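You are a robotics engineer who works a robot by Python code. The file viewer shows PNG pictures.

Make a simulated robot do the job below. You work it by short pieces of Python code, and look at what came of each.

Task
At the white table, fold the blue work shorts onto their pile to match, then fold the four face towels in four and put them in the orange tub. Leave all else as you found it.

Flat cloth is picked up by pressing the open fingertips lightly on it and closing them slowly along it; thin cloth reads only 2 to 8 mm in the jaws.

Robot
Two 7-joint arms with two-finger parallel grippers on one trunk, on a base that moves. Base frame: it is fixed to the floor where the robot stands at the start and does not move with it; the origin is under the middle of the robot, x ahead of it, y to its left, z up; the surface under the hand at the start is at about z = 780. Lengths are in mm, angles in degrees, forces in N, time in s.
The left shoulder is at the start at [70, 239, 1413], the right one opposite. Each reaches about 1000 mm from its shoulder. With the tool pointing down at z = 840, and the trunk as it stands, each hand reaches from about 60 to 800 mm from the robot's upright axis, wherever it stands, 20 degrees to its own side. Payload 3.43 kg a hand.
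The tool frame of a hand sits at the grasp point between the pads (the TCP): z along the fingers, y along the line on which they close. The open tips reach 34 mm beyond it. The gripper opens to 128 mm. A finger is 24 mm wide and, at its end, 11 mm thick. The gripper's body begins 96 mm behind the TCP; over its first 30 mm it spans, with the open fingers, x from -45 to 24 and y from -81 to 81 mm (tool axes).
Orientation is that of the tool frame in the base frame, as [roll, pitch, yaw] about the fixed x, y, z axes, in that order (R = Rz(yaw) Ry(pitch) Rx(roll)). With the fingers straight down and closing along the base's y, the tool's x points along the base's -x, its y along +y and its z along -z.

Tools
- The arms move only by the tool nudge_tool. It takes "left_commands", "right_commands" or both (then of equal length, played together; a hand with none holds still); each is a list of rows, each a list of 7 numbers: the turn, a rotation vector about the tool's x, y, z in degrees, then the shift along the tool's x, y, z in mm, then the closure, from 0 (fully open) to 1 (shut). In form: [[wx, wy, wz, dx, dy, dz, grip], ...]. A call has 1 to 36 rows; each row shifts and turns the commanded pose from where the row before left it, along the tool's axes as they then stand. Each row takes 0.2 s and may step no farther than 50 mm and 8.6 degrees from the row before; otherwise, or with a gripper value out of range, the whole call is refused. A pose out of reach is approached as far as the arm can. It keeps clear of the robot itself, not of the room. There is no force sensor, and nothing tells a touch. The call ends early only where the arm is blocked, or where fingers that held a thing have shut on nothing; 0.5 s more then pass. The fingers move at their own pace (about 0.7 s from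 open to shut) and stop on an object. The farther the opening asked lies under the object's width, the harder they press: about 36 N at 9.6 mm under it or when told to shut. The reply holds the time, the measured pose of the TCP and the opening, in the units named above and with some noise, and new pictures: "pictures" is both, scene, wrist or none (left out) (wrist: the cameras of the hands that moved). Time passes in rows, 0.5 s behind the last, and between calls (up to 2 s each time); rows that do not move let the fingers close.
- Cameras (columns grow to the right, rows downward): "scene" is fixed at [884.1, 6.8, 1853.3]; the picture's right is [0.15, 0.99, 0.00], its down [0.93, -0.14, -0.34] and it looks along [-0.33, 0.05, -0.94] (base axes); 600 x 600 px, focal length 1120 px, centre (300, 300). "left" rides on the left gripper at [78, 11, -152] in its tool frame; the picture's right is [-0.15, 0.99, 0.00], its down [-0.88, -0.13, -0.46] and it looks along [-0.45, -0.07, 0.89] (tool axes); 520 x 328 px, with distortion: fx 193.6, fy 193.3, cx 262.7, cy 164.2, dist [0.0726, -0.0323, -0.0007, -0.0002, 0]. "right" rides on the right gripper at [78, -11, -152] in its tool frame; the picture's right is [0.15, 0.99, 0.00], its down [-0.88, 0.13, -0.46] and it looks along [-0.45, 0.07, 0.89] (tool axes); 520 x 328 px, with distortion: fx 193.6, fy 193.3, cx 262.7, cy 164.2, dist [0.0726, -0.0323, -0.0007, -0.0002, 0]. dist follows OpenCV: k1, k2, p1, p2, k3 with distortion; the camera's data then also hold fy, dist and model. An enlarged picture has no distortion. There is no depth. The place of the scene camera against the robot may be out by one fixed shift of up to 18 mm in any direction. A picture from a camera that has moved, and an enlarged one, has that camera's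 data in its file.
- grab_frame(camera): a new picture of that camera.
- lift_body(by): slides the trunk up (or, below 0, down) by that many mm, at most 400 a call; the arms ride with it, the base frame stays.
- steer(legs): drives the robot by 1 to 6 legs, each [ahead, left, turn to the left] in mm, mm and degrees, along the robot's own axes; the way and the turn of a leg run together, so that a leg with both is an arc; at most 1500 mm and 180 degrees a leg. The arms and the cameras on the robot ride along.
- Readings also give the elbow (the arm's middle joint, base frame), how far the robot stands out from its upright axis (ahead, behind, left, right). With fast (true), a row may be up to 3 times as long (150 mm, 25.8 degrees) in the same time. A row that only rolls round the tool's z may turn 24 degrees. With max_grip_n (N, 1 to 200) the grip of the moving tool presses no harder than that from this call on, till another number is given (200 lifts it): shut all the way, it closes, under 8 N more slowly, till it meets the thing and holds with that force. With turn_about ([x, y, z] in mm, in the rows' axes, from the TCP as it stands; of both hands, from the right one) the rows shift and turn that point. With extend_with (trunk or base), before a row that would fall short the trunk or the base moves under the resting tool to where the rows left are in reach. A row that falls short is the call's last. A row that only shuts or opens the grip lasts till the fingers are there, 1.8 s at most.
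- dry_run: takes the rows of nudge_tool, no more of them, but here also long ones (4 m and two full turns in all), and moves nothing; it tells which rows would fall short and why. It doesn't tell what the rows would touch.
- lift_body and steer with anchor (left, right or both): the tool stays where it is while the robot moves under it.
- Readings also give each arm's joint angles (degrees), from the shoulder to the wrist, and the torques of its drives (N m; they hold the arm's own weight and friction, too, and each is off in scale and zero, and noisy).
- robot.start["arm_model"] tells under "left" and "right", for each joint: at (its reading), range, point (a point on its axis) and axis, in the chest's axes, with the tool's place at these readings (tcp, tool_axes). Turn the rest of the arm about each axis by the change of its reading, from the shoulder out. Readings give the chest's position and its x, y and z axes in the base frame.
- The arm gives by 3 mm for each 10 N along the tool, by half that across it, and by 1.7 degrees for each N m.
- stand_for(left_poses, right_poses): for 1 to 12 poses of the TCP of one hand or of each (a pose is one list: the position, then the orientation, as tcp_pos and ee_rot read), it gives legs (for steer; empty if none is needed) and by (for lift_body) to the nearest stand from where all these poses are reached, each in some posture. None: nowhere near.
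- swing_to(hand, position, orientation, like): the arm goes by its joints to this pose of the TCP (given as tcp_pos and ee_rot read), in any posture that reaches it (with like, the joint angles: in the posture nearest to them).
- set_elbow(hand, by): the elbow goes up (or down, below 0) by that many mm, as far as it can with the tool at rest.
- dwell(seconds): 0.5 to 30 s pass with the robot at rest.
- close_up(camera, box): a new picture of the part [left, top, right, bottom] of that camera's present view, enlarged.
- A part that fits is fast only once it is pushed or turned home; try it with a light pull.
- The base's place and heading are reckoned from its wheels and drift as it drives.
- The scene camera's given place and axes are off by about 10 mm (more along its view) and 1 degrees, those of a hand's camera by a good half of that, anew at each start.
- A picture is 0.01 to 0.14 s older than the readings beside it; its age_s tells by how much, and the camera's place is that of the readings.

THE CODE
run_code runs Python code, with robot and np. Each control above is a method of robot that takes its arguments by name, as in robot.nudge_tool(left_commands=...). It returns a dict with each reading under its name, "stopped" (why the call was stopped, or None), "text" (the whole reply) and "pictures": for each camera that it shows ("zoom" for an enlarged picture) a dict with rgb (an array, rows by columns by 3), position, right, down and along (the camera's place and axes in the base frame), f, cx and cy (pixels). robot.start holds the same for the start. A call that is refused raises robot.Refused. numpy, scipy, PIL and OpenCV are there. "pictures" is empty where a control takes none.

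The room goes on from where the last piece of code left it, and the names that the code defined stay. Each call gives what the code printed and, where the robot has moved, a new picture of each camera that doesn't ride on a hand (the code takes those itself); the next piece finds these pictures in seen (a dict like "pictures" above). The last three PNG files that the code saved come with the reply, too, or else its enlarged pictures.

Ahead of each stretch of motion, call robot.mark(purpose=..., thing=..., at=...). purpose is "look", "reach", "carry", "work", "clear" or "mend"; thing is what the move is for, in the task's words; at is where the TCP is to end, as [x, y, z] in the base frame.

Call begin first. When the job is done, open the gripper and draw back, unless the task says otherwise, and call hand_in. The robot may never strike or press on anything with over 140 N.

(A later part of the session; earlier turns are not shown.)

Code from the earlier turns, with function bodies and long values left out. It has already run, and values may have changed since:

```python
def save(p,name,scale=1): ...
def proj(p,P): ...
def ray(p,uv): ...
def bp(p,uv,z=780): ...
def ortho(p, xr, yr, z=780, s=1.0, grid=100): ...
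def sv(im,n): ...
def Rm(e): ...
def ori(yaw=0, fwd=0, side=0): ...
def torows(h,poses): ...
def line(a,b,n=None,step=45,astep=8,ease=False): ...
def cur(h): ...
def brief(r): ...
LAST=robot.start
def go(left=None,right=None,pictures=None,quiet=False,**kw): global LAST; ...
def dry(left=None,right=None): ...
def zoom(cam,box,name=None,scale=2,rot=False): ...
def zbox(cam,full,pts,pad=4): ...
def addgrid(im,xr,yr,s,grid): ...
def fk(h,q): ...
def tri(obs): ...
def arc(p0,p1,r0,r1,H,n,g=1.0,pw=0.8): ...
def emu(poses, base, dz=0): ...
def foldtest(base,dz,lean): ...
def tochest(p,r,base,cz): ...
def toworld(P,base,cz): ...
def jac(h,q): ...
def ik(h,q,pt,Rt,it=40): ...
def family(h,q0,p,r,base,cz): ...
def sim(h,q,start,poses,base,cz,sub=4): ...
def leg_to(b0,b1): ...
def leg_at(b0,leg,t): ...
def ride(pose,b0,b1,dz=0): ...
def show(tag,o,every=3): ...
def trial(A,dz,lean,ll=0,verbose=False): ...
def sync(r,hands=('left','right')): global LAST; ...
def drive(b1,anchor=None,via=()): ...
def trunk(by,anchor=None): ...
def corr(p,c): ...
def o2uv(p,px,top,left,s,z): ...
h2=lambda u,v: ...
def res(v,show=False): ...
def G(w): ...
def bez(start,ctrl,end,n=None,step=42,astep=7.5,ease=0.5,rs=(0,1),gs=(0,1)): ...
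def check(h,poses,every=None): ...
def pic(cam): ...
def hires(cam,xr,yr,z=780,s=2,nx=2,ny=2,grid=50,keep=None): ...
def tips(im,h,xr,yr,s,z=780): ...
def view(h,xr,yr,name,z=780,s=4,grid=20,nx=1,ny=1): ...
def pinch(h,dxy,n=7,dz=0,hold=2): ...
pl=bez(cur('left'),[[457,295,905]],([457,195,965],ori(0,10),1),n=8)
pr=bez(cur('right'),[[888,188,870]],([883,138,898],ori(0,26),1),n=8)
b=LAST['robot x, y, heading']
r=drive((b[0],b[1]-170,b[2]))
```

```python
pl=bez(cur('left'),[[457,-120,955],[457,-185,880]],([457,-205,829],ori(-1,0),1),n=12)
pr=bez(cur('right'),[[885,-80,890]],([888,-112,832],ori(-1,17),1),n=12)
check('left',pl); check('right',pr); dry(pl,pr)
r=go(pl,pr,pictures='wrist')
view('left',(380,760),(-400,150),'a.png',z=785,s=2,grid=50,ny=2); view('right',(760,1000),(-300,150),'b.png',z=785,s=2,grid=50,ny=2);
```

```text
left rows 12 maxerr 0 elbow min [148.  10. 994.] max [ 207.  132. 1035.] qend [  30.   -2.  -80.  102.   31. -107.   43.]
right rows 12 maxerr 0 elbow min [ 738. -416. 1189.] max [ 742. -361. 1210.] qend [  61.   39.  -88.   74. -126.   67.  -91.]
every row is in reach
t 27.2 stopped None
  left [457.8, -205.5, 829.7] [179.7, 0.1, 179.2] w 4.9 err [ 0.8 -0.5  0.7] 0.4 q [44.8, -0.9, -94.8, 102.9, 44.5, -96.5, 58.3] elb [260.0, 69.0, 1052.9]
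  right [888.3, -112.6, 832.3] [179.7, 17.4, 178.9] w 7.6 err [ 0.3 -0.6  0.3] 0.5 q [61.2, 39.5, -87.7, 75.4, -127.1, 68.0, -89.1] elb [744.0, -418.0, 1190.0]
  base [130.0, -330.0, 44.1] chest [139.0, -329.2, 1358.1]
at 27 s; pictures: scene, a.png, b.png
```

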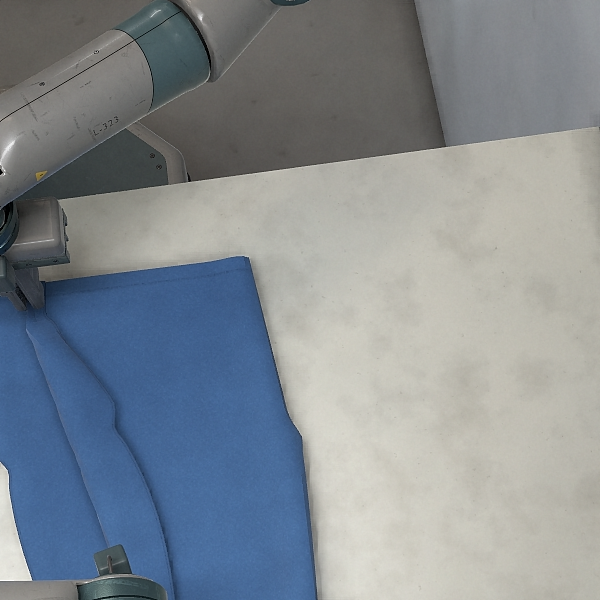

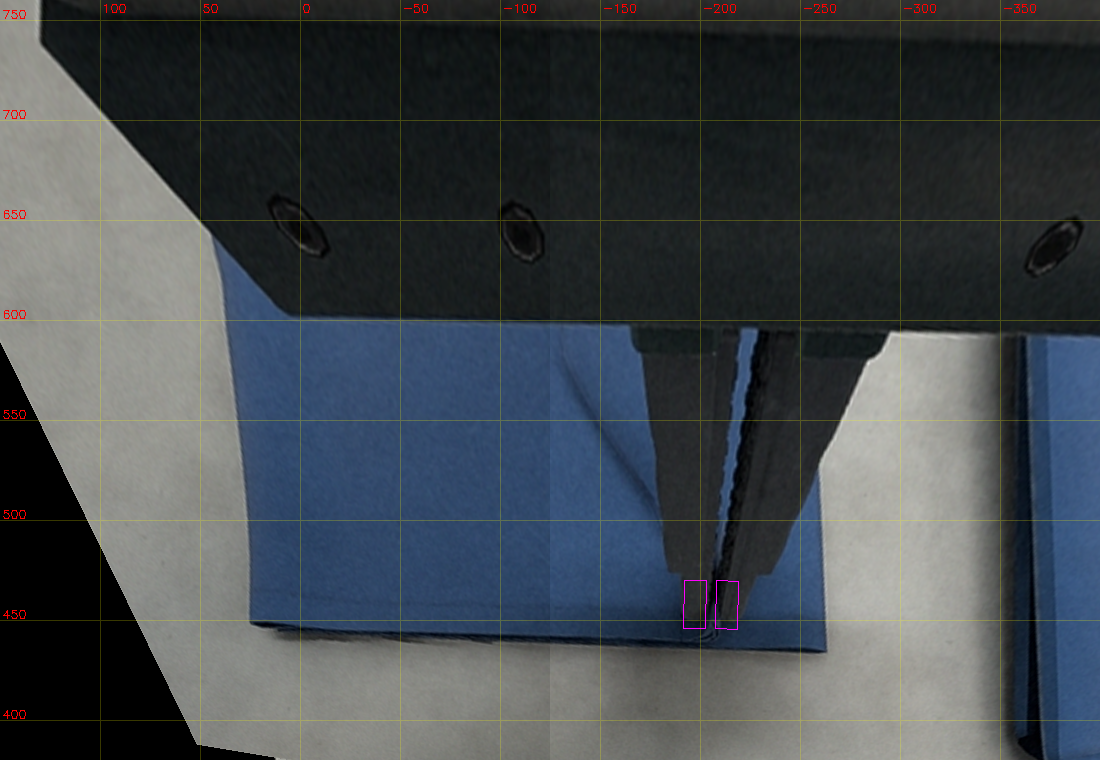

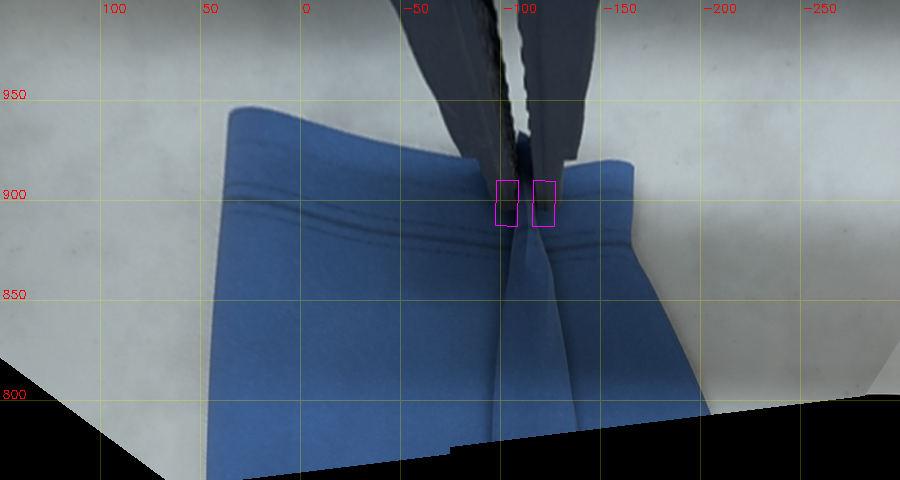

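```python
def rel(h,steps):
    p,R,g=cur(h); return [(p+np.array(d,float),R,G(w) if w is not None else g) for d,w in steps]
pl=rel('left',[((0,-7,0),None),((0,-14,0),20),((0,-28,0),36),((0,-46,0),50),((0,-66,2),56),((0,-84,10),56),((0,-92,35),56),((0,-92,70),56)])
pr=rel('right',[((0,-2,0),None),((0,-9,0),20),((0,-23,0),36),((0,-41,0),50),((0,-61,2),56),((0,-79,10),56),((-8,-87,32),56),((-25,-90,62),56)])
dry(pl,pr)
robot.mark(purpose='clear',thing='blue work shorts',at=pl[-1][0].tolist())
r=go(pl,pr,pictures='wrist')
view('left',(380,760),(-400,150),'a.png',z=785,s=2,grid=50,ny=2); view('right',(720,1000),(-350,150),'b.png',z=785,s=2,grid=50,ny=2);
```

```text
every row is in reach
t 29.3 stopped None
  left [456.5, -297.4, 898.8] [179.7, 0.0, 179.2] w 56.2 err [-0.5 -0.4 -0.2] 0.4 q [46.8, -12.8, -95.9, 105.0, 49.5, -104.4, 69.9] elb [319.0, 6.0, 1074.0]
  right [863.0, -203.0, 893.4] [179.9, 17.3, 179.0] w 55.9 err [ 0.  -1.  -0.6] 0.3 q [62.3, 54.4, -87.1, 97.5, -127.3, 73.7, -84.1] elb [755.0, -521.0, 1231.0]
  base [130.0, -330.0, 44.1] chest [139.1, -330.1, 1357.3]
at 29 s; pictures: scene, a.png, b.png
```

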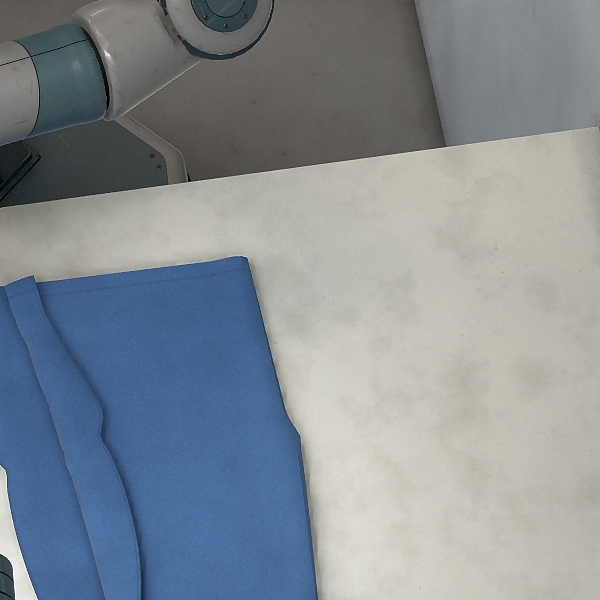

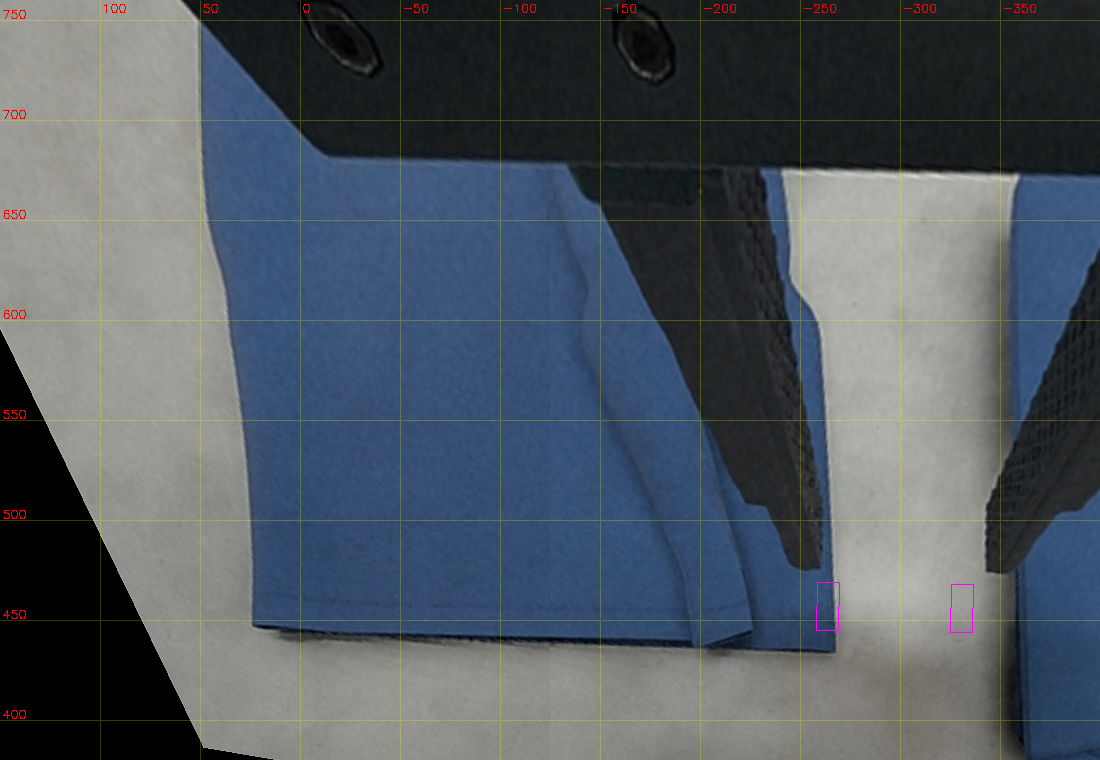

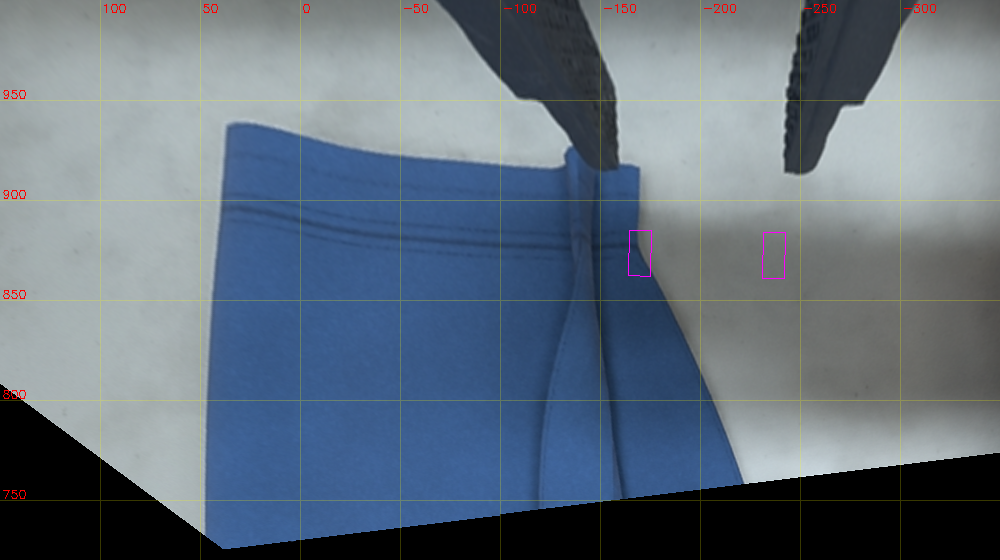

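```python
sv(hires('scene',(400,800),(-290,120),z=788,s=2.2,nx=1,ny=1),'a.png')
view('left',(300,720),(-700,-280),'b.png',z=800,s=2,grid=50,ny=2)
save(robot.grab_frame(camera='left')['pictures']['left'],'c.png',2)
```

```text
at 29 s; pictures: a.png, b.png, c.png
```

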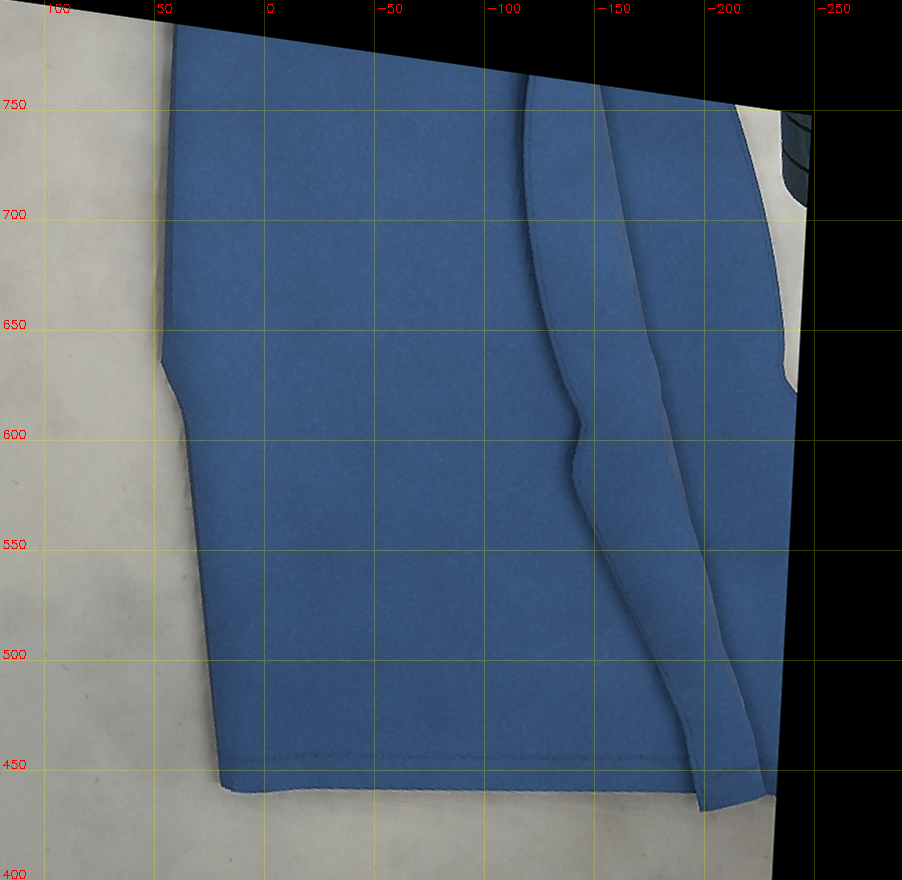

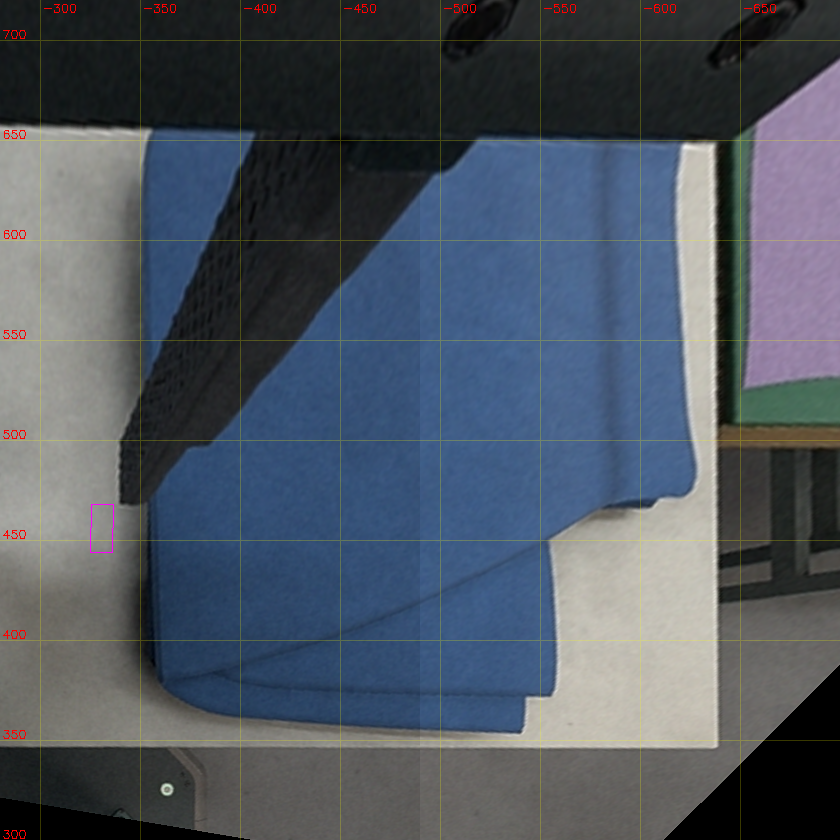

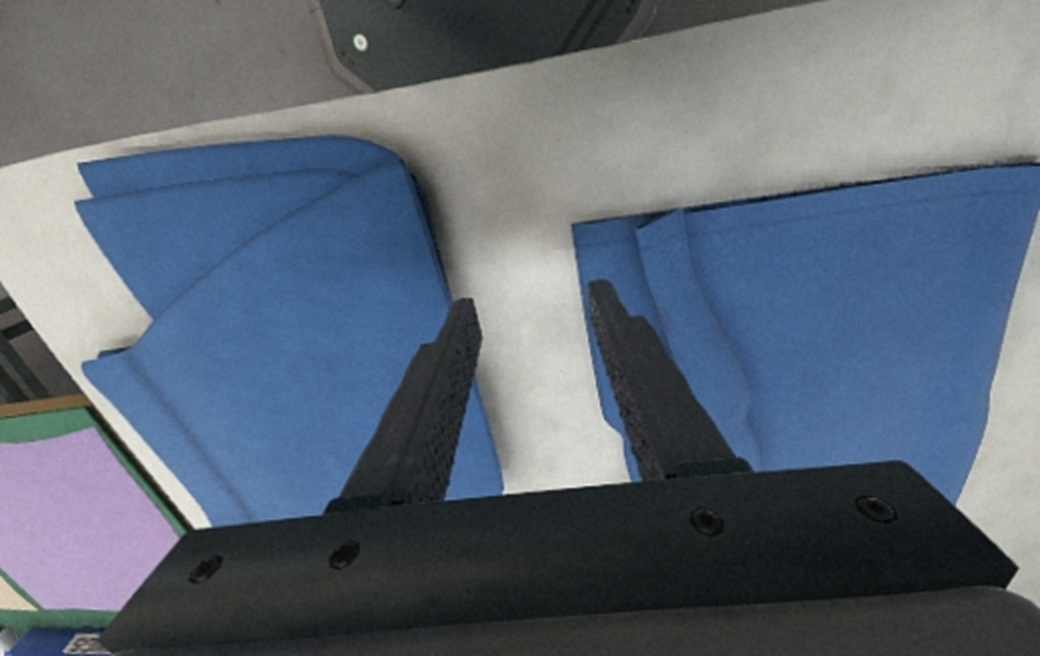

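```python
pr=bez(cur('right'),[[740,-130,900],[645,-90,880]],([645,-88,826],ori(88),0),n=18,rs=(0,0.85),gs=(0,0.6))
pl=bez(cur('left'),[[440,-50,930],[520,150,920]],([635,150,890],ori(88),G(66)),n=18)
check('left',pl); check('right',pr); dry(pl,pr)
```

```text
left rows 18 maxerr 0 elbow min [ 200.   16. 1073.] max [ 309.  182. 1146.] qend [ 58.   1. -64.  55.  50. -90.  90.]
right rows 18 maxerr 0 elbow min [ 737. -519. 1195.] max [ 756. -387. 1234.] qend [  64.   36. -100.   98. -116.   69. -155.]
every row is in reach
at 29 s; pictures: scene
```

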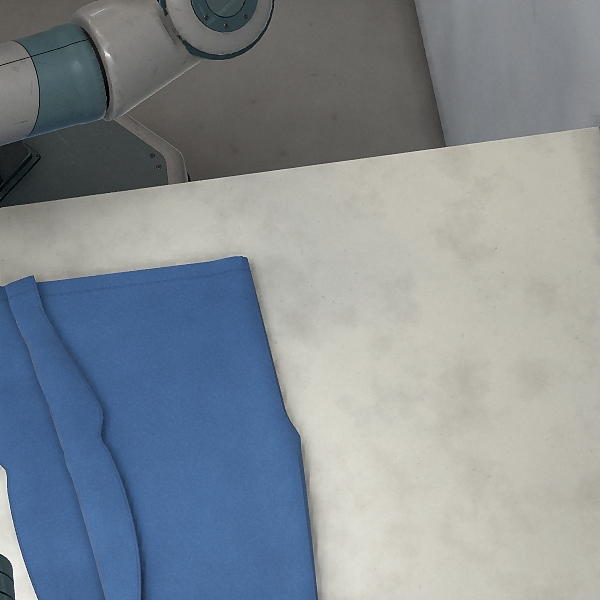

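```python
robot.mark(purpose='mend',thing='blue work shorts',at=[645,-88,819])
pr=pr+[([645,-88,821.5],ori(88),0),([645,-88,819],ori(88),0)]
r=go(pl,pr,pictures='wrist'); print(r['right_joint torques'])
save(r['pictures']['right'],'a.png',2); zoom('right',[180,60,350,190],'b.png')
```

```text
t 33.9 stopped None
  left [635.1, 149.6, 890.3] [-180.0, 0.0, -92.0] w 65.1 err [ 0.1 -0.4  0.3] 0.0 q [61.5, 3.8, -71.4, 57.6, 57.3, -87.2, 93.8] elb [294.0, 154.0, 1162.0]
  right [645.1, -88.4, 819.4] [-180.0, 0.1, -92.2] w 128.0 err [ 0.1 -0.4  0.4] 0.2 q [63.8, 35.4, -100.2, 98.4, -116.8, 69.2, -153.8] elb [740.0, -387.0, 1190.0]
  base [130.0, -330.0, 44.1] chest [138.6, -327.9, 1357.7]
[24.21, 2.68, 8.11, 2.94, 0.03, -0.14, -0.05]
at 34 s; pictures: scene, a.png, b.png
```

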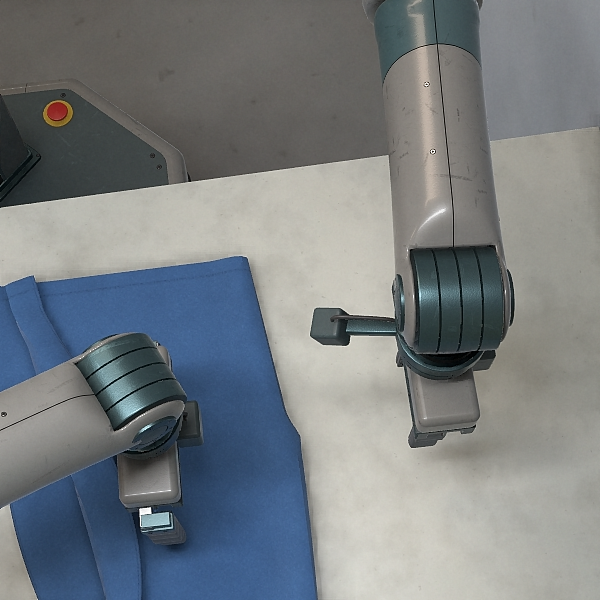

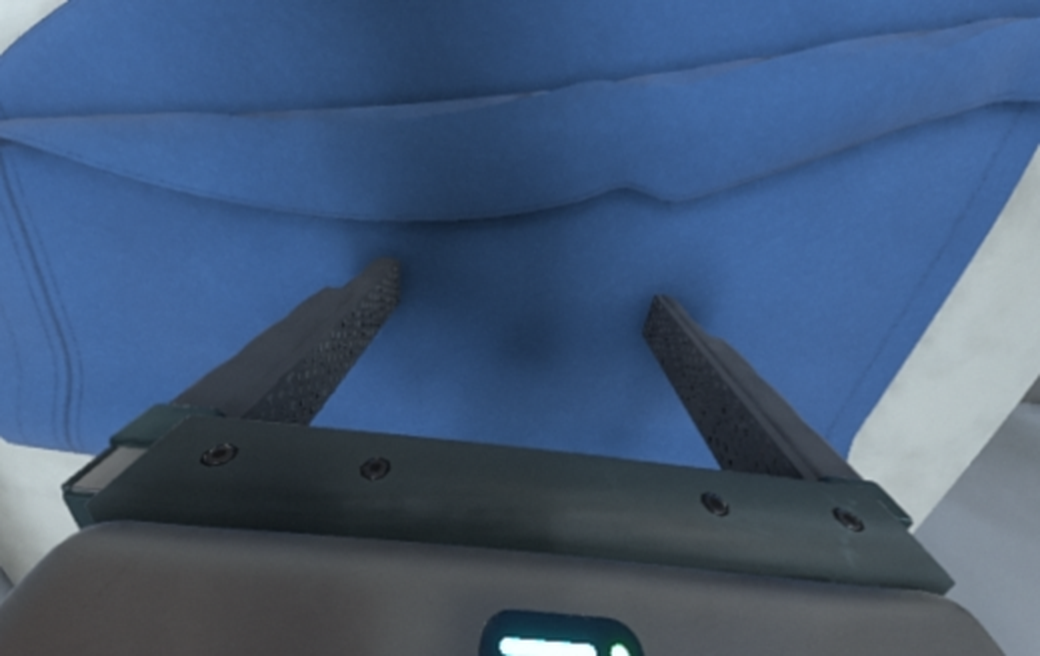

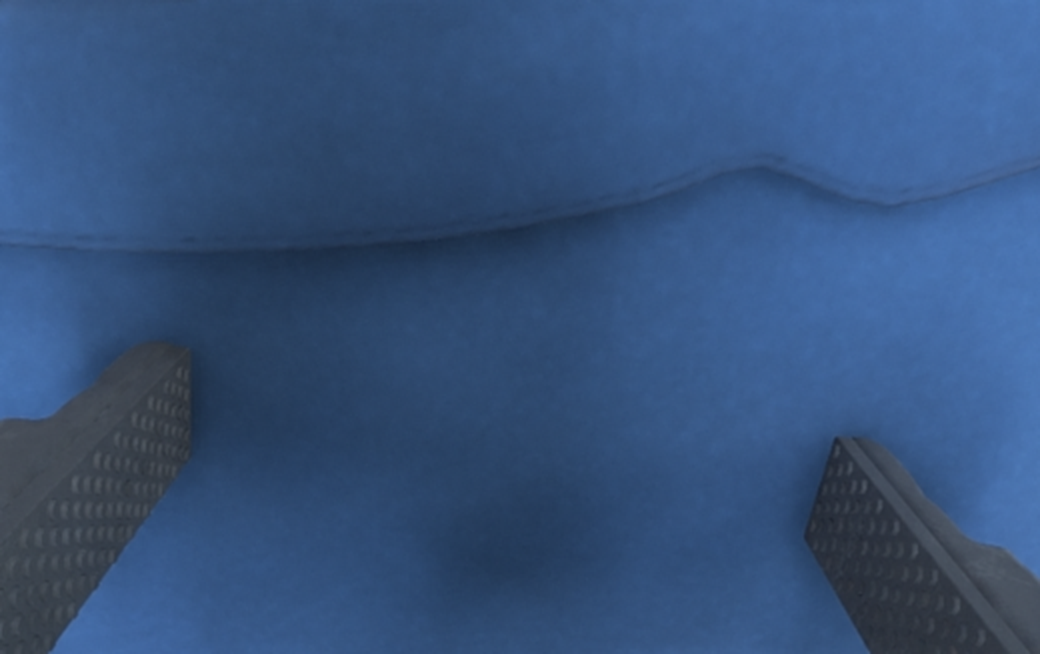

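```python
robot.mark(purpose='mend',thing='blue work shorts',at=[652,-240,821])
pr=line(cur('right'),([648,-170,820.3],ori(88),0),n=6)
r=go(right=pr,pictures='wrist'); save(r['pictures']['right'],'a.png',2)
```

```text
t 35.5 stopped None
  left [635.2, 149.3, 890.4] [-180.0, 0.0, -92.0] w 65.1 err [ 0.2 -0.7  0.4] 0.0 q [61.5, 3.8, -71.4, 57.6, 57.4, -87.3, 93.8] elb [294.0, 154.0, 1162.0]
  right [647.5, -170.1, 820.5] [180.0, 0.3, -92.1] w 128.0 err [-0.5 -0.1  0.2] 0.3 q [62.1, 45.4, -101.8, 108.8, -121.2, 67.7, -152.1] elb [750.0, -461.0, 1201.0]
  base [130.0, -330.0, 44.1] chest [138.9, -328.4, 1357.7]
at 36 s; pictures: scene, a.png
```

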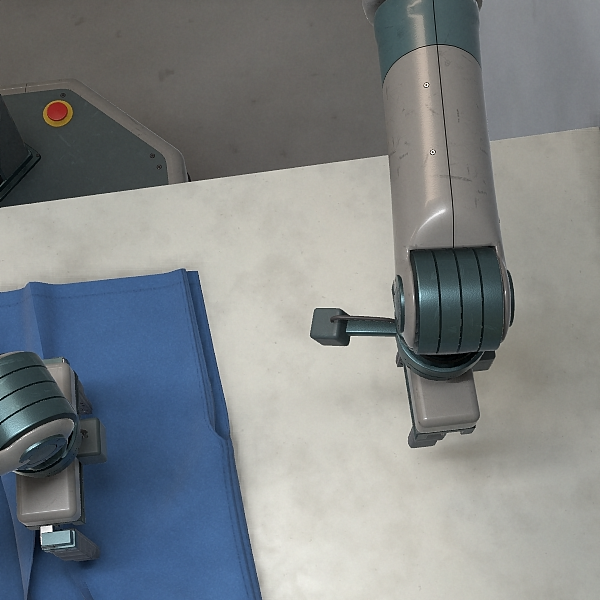

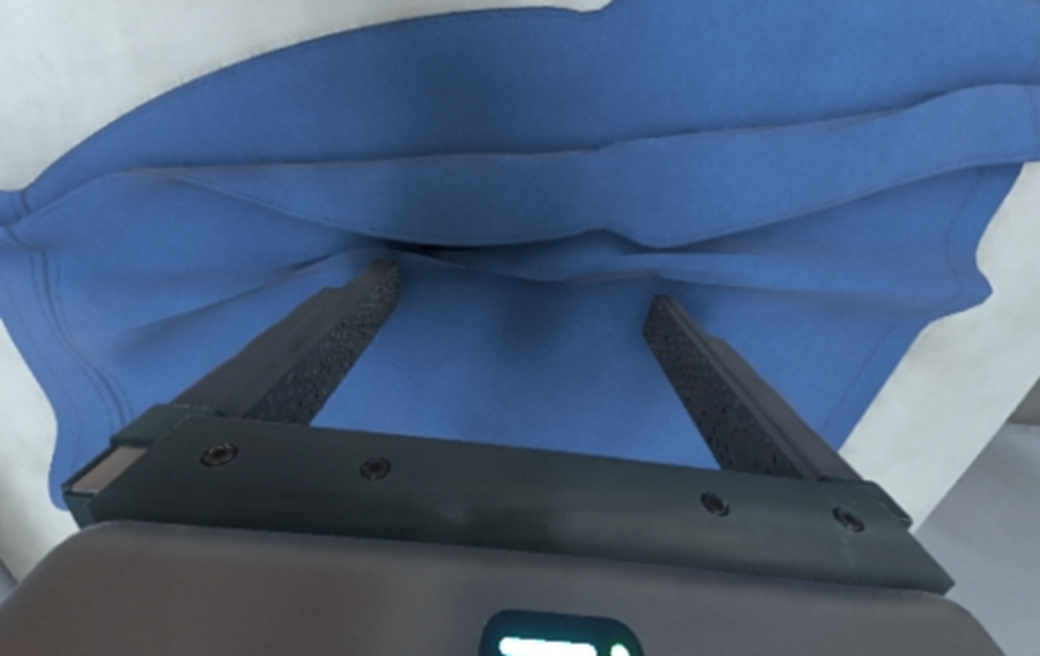

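```python
sv(hires('scene',(400,800),(-290,120),z=788,s=2.2,nx=1,ny=1),'a.png')
view('right',(400,960),(-400,50),'b.png',z=787,s=1.8,grid=50,nx=3,ny=1)
save(robot.grab_frame(camera='left')['pictures']['left'],'c.png',2)
```

```text
at 36 s; pictures: a.png, b.png, c.png
```

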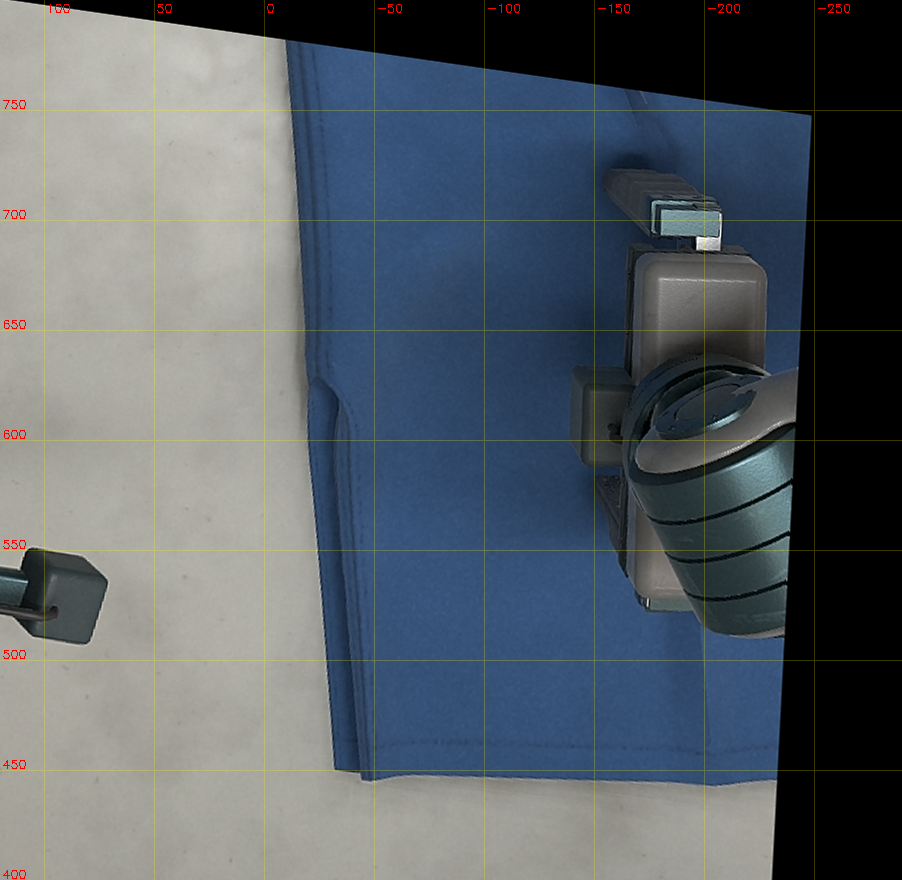

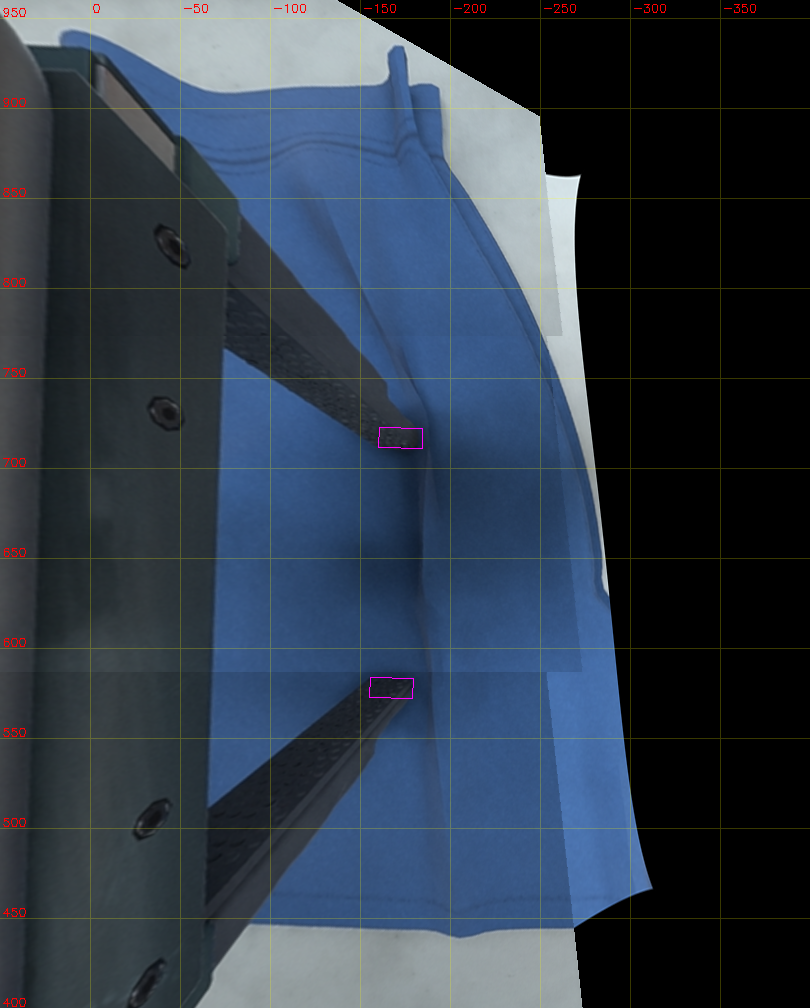

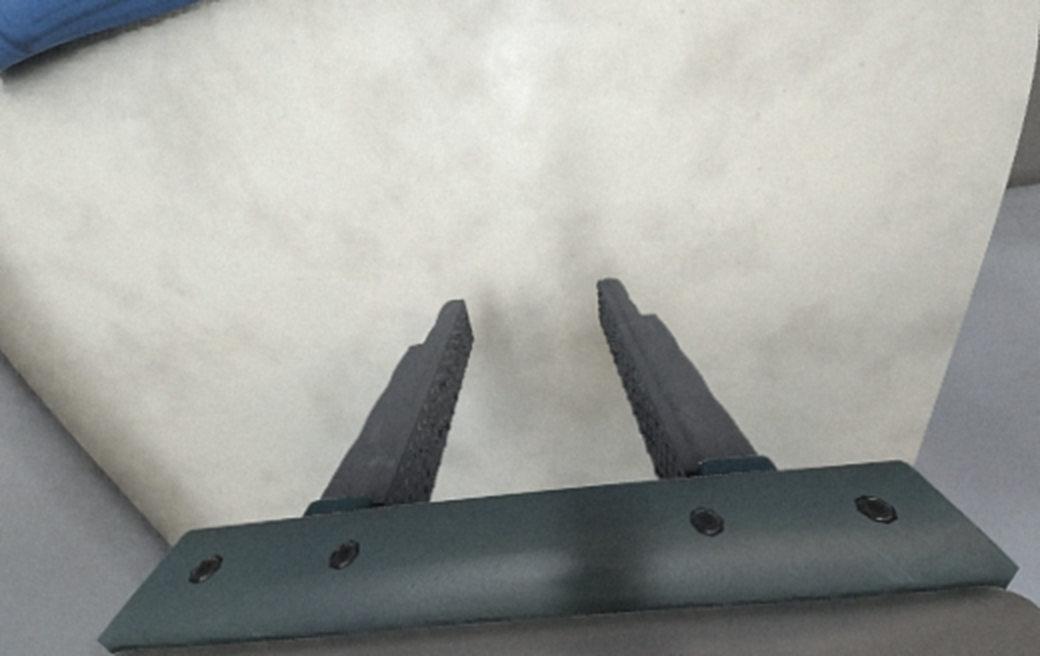

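```python
robot.mark(purpose='mend',thing='blue work shorts',at=[646,-150,850])
pr=line(cur('right'),([647,-149,820],ori(88),0),n=3)+[([647,-148,826],ori(88),0),([646,-165,850],ori(88),G(110)),([645,-205,868],ori(88),G(85)),([645,-240,872],ori(88),G(66))]
r=go(right=pr,pictures='wrist')
```

```text
t 38.2 stopped None
  left [635.1, 150.0, 890.1] [-180.0, 0.0, -92.0] w 65.1 err [0.1 0.  0.1] 0.0 q [61.5, 3.8, -71.4, 57.4, 57.4, -87.2, 93.6] elb [294.0, 154.0, 1162.0]
  right [644.9, -239.5, 871.8] [179.9, 0.3, -92.1] w 65.6 err [-0.1  0.5 -0.2] 0.3 q [64.3, 56.3, -101.8, 121.8, -121.4, 70.5, -151.3] elb [755.0, -535.0, 1237.0]
  base [130.0, -330.0, 44.1] chest [138.9, -328.4, 1357.7]
at 38 s; pictures: scene
```

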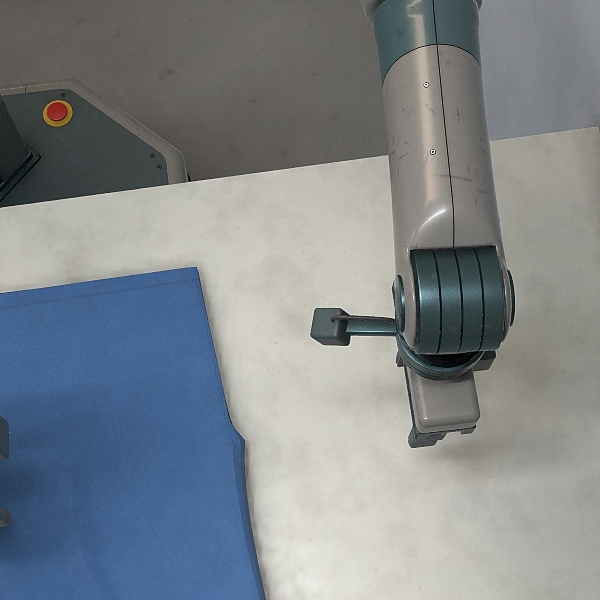

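```python
sv(hires('scene',(400,800),(-290,120),z=786,s=2.2,nx=1,ny=1),'a.png')
view('right',(400,960),(-400,50),'b.png',z=786,s=1.8,grid=50,nx=3,ny=1)
save(robot.grab_frame(camera='right')['pictures']['right'],'c.png',2)
```

```text
at 38 s; pictures: a.png, b.png, c.png
```

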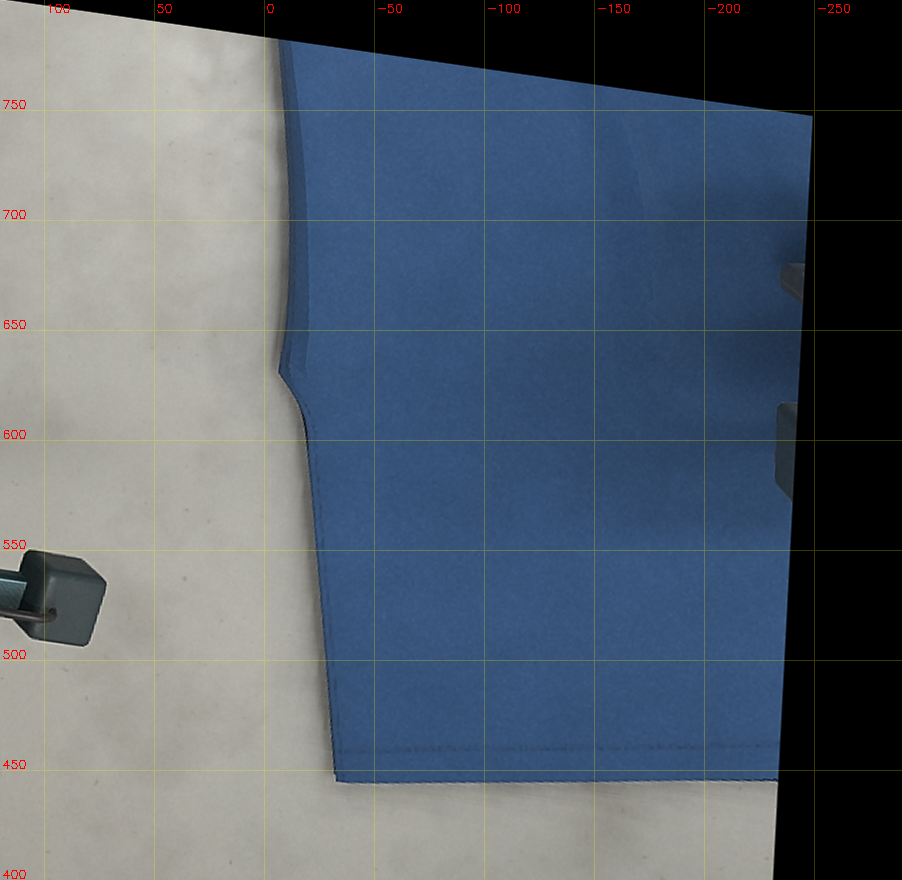

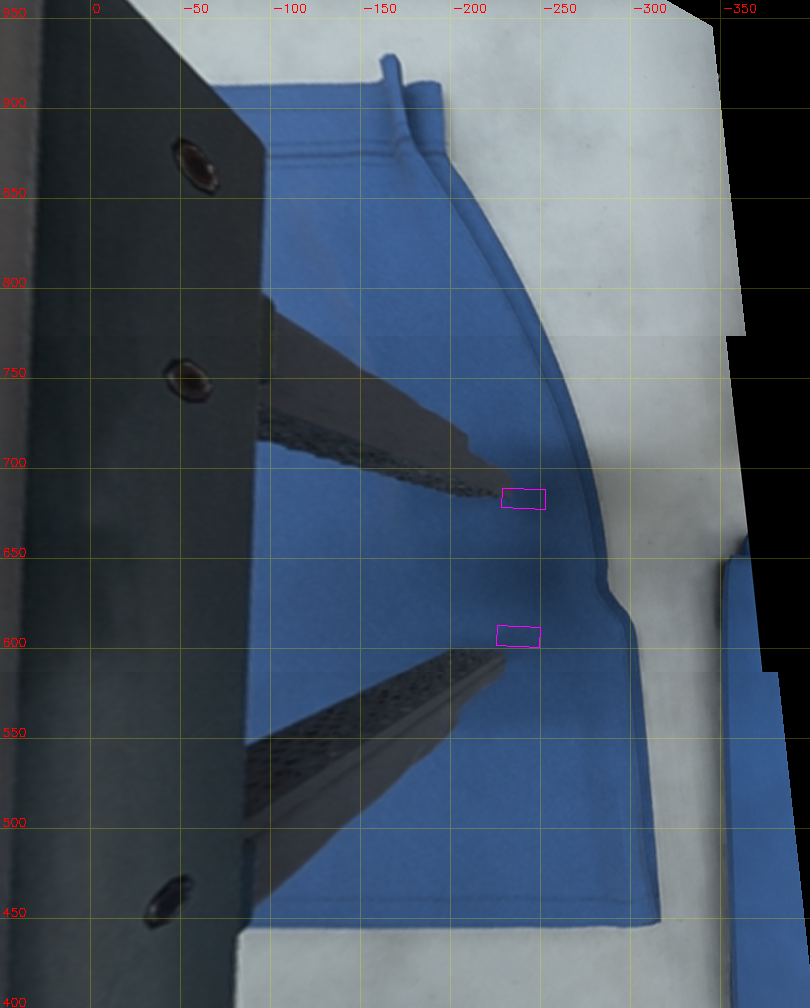

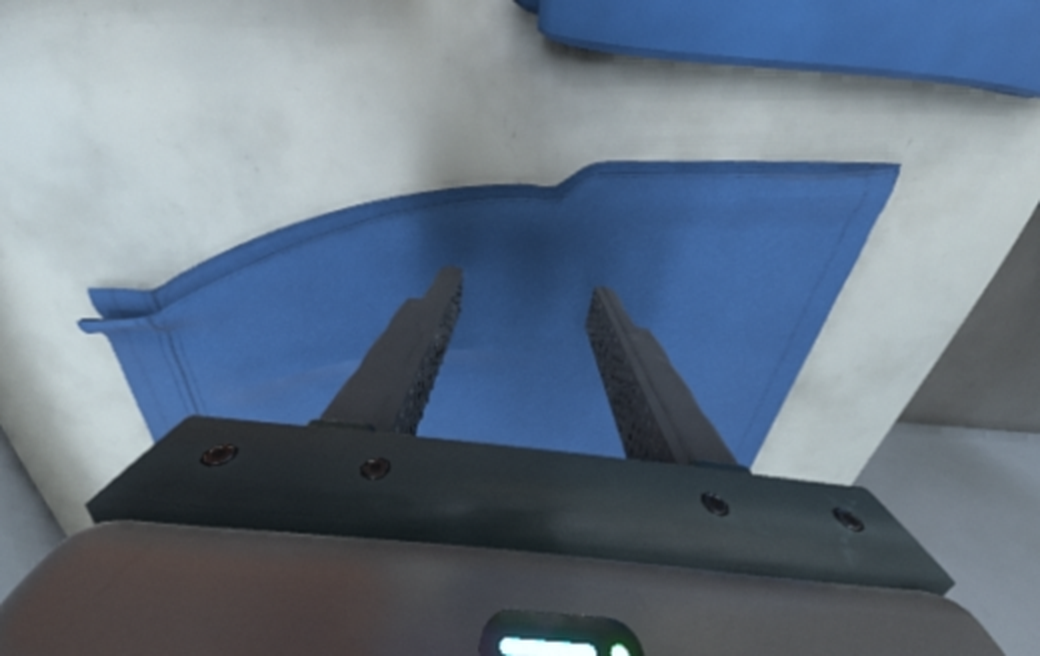

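```python
robot.mark(purpose='reach',thing='blue work shorts',at=[648,-31,817])
pl=bez(cur('left'),[[648,20,890],[648,-31,870]],([648,-31,824],ori(90),G(66)),n=8)+[([648,-31,819.5],ori(90),G(66)),([648,-31,817],ori(90),G(66))]
pr=bez(cur('right'),[[648,-264,865]],([648,-264,824],ori(90),G(66)),n=8)+[([648,-264,819.5],ori(90),G(66)),([648,-264,817],ori(90),G(66))]
check('left',pl); check('right',pr); d=dry(pl,pr)
if 'every row' in d['text']:
    r=go(pl,pr); print(r['left_joint torques'],r['right_joint torques'])
    view('left',(560,740),(-130,70),'a.png',z=785); view('right',(560,740),(-360,-160),'b.png',z=785)
```

```text
left rows 10 maxerr 0 elbow min [ 297.   53. 1111.] max [ 323.  143. 1160.] qend [ 53.  -9. -78.  56.  50. -84. 110.]
right rows 10 maxerr 0 elbow min [ 741. -551. 1219.] max [ 749. -540. 1239.] qend [  59.   57. -104.  116. -126.   64. -156.]
every row is in reach
t 40.5 stopped None
  left [648.8, -31.9, 820.6] [-179.4, 0.2, -90.2] w 65.1 err [ 0.8 -0.9  3.6] 0.7 q [52.6, -7.6, -77.3, 59.7, 48.9, -84.4, 110.6] elb [322.0, 62.0, 1109.0]
  right [648.0, -263.8, 818.8] [179.9, 0.2, -90.1] w 65.6 err [0.  0.2 1.8] 0.2 q [60.1, 56.5, -105.1, 117.0, -126.3, 64.1, -154.4] elb [747.0, -543.0, 1220.0]
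  base [130.0, -330.0, 44.1] chest [138.1, -329.8, 1358.2]
[20.22, -5.45, 6.32, 5.6, 0.06, 0.13, 0.0] [15.31, 7.12, 5.9, 2.86, 0.1, 0.1, -0.05]
at 41 s; pictures: scene, a.png, b.png
```

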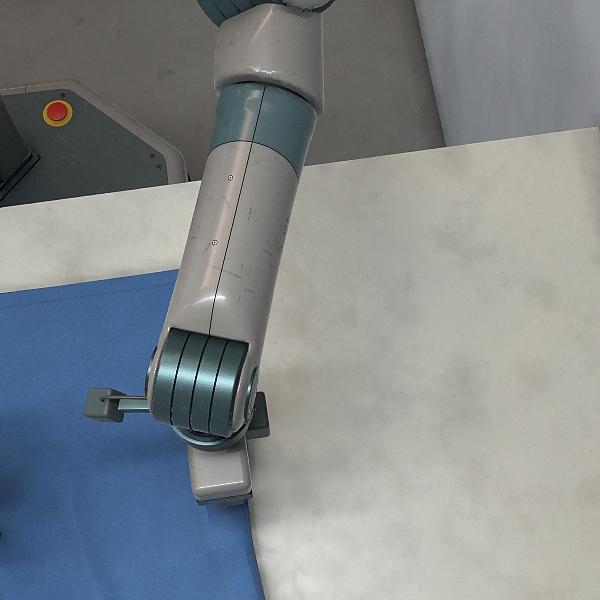

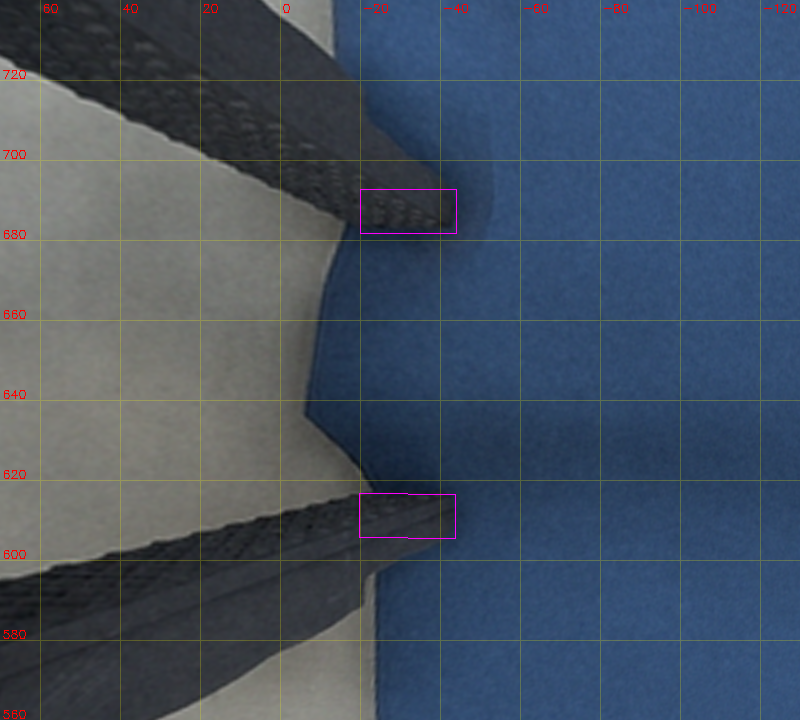

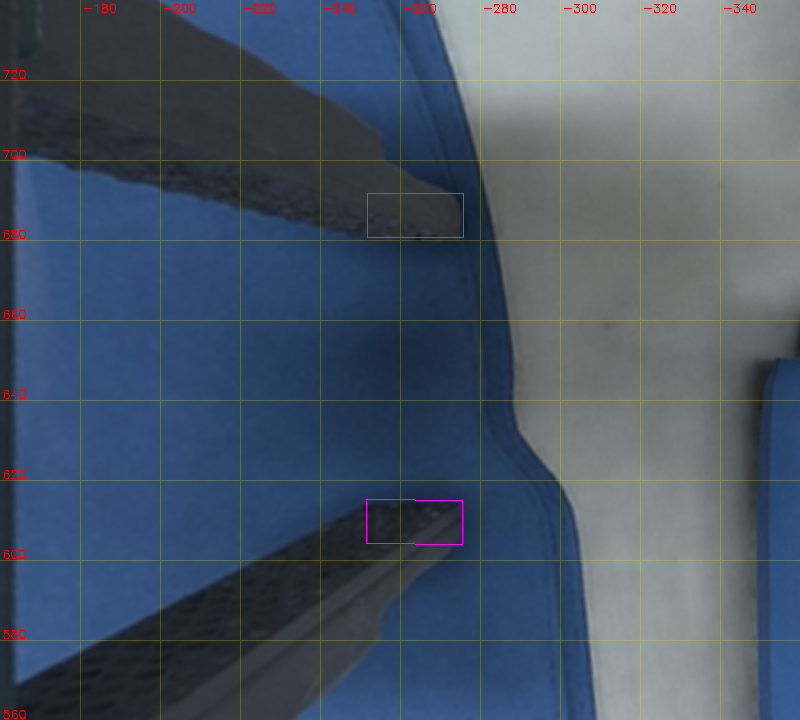

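```python
robot.mark(purpose='work',thing='blue work shorts',at=[648,-31,817])
r=go(pinch('left',(0,0),n=10,dz=0.5),pinch('right',(0,0),n=10,dz=-0.7),pictures='wrist')
zoom('left',[170,60,370,200],'a.png',rot=True); zoom('right',[160,60,360,200],'b.png',rot=True);
```

```text
t 49.4 stopped None
  left [649.3, -32.3, 821.5] [-180.0, -0.2, -90.3] w 8.6 err [ 1.3 -1.3  4. ] 0.4 q [52.8, -8.1, -77.0, 58.6, 49.5, -84.8, 109.8] elb [325.0, 59.0, 1110.0]
  right [647.4, -263.0, 819.0] [-180.0, 0.4, -90.1] w 10.0 err [-0.6  1.   2.7] 0.4 q [60.1, 56.4, -105.0, 117.0, -126.3, 64.1, -154.4] elb [747.0, -543.0, 1220.0]
  base [130.0, -330.0, 44.1] chest [137.4, -330.1, 1358.1]
at 50 s; pictures: scene, a.png, b.png
```

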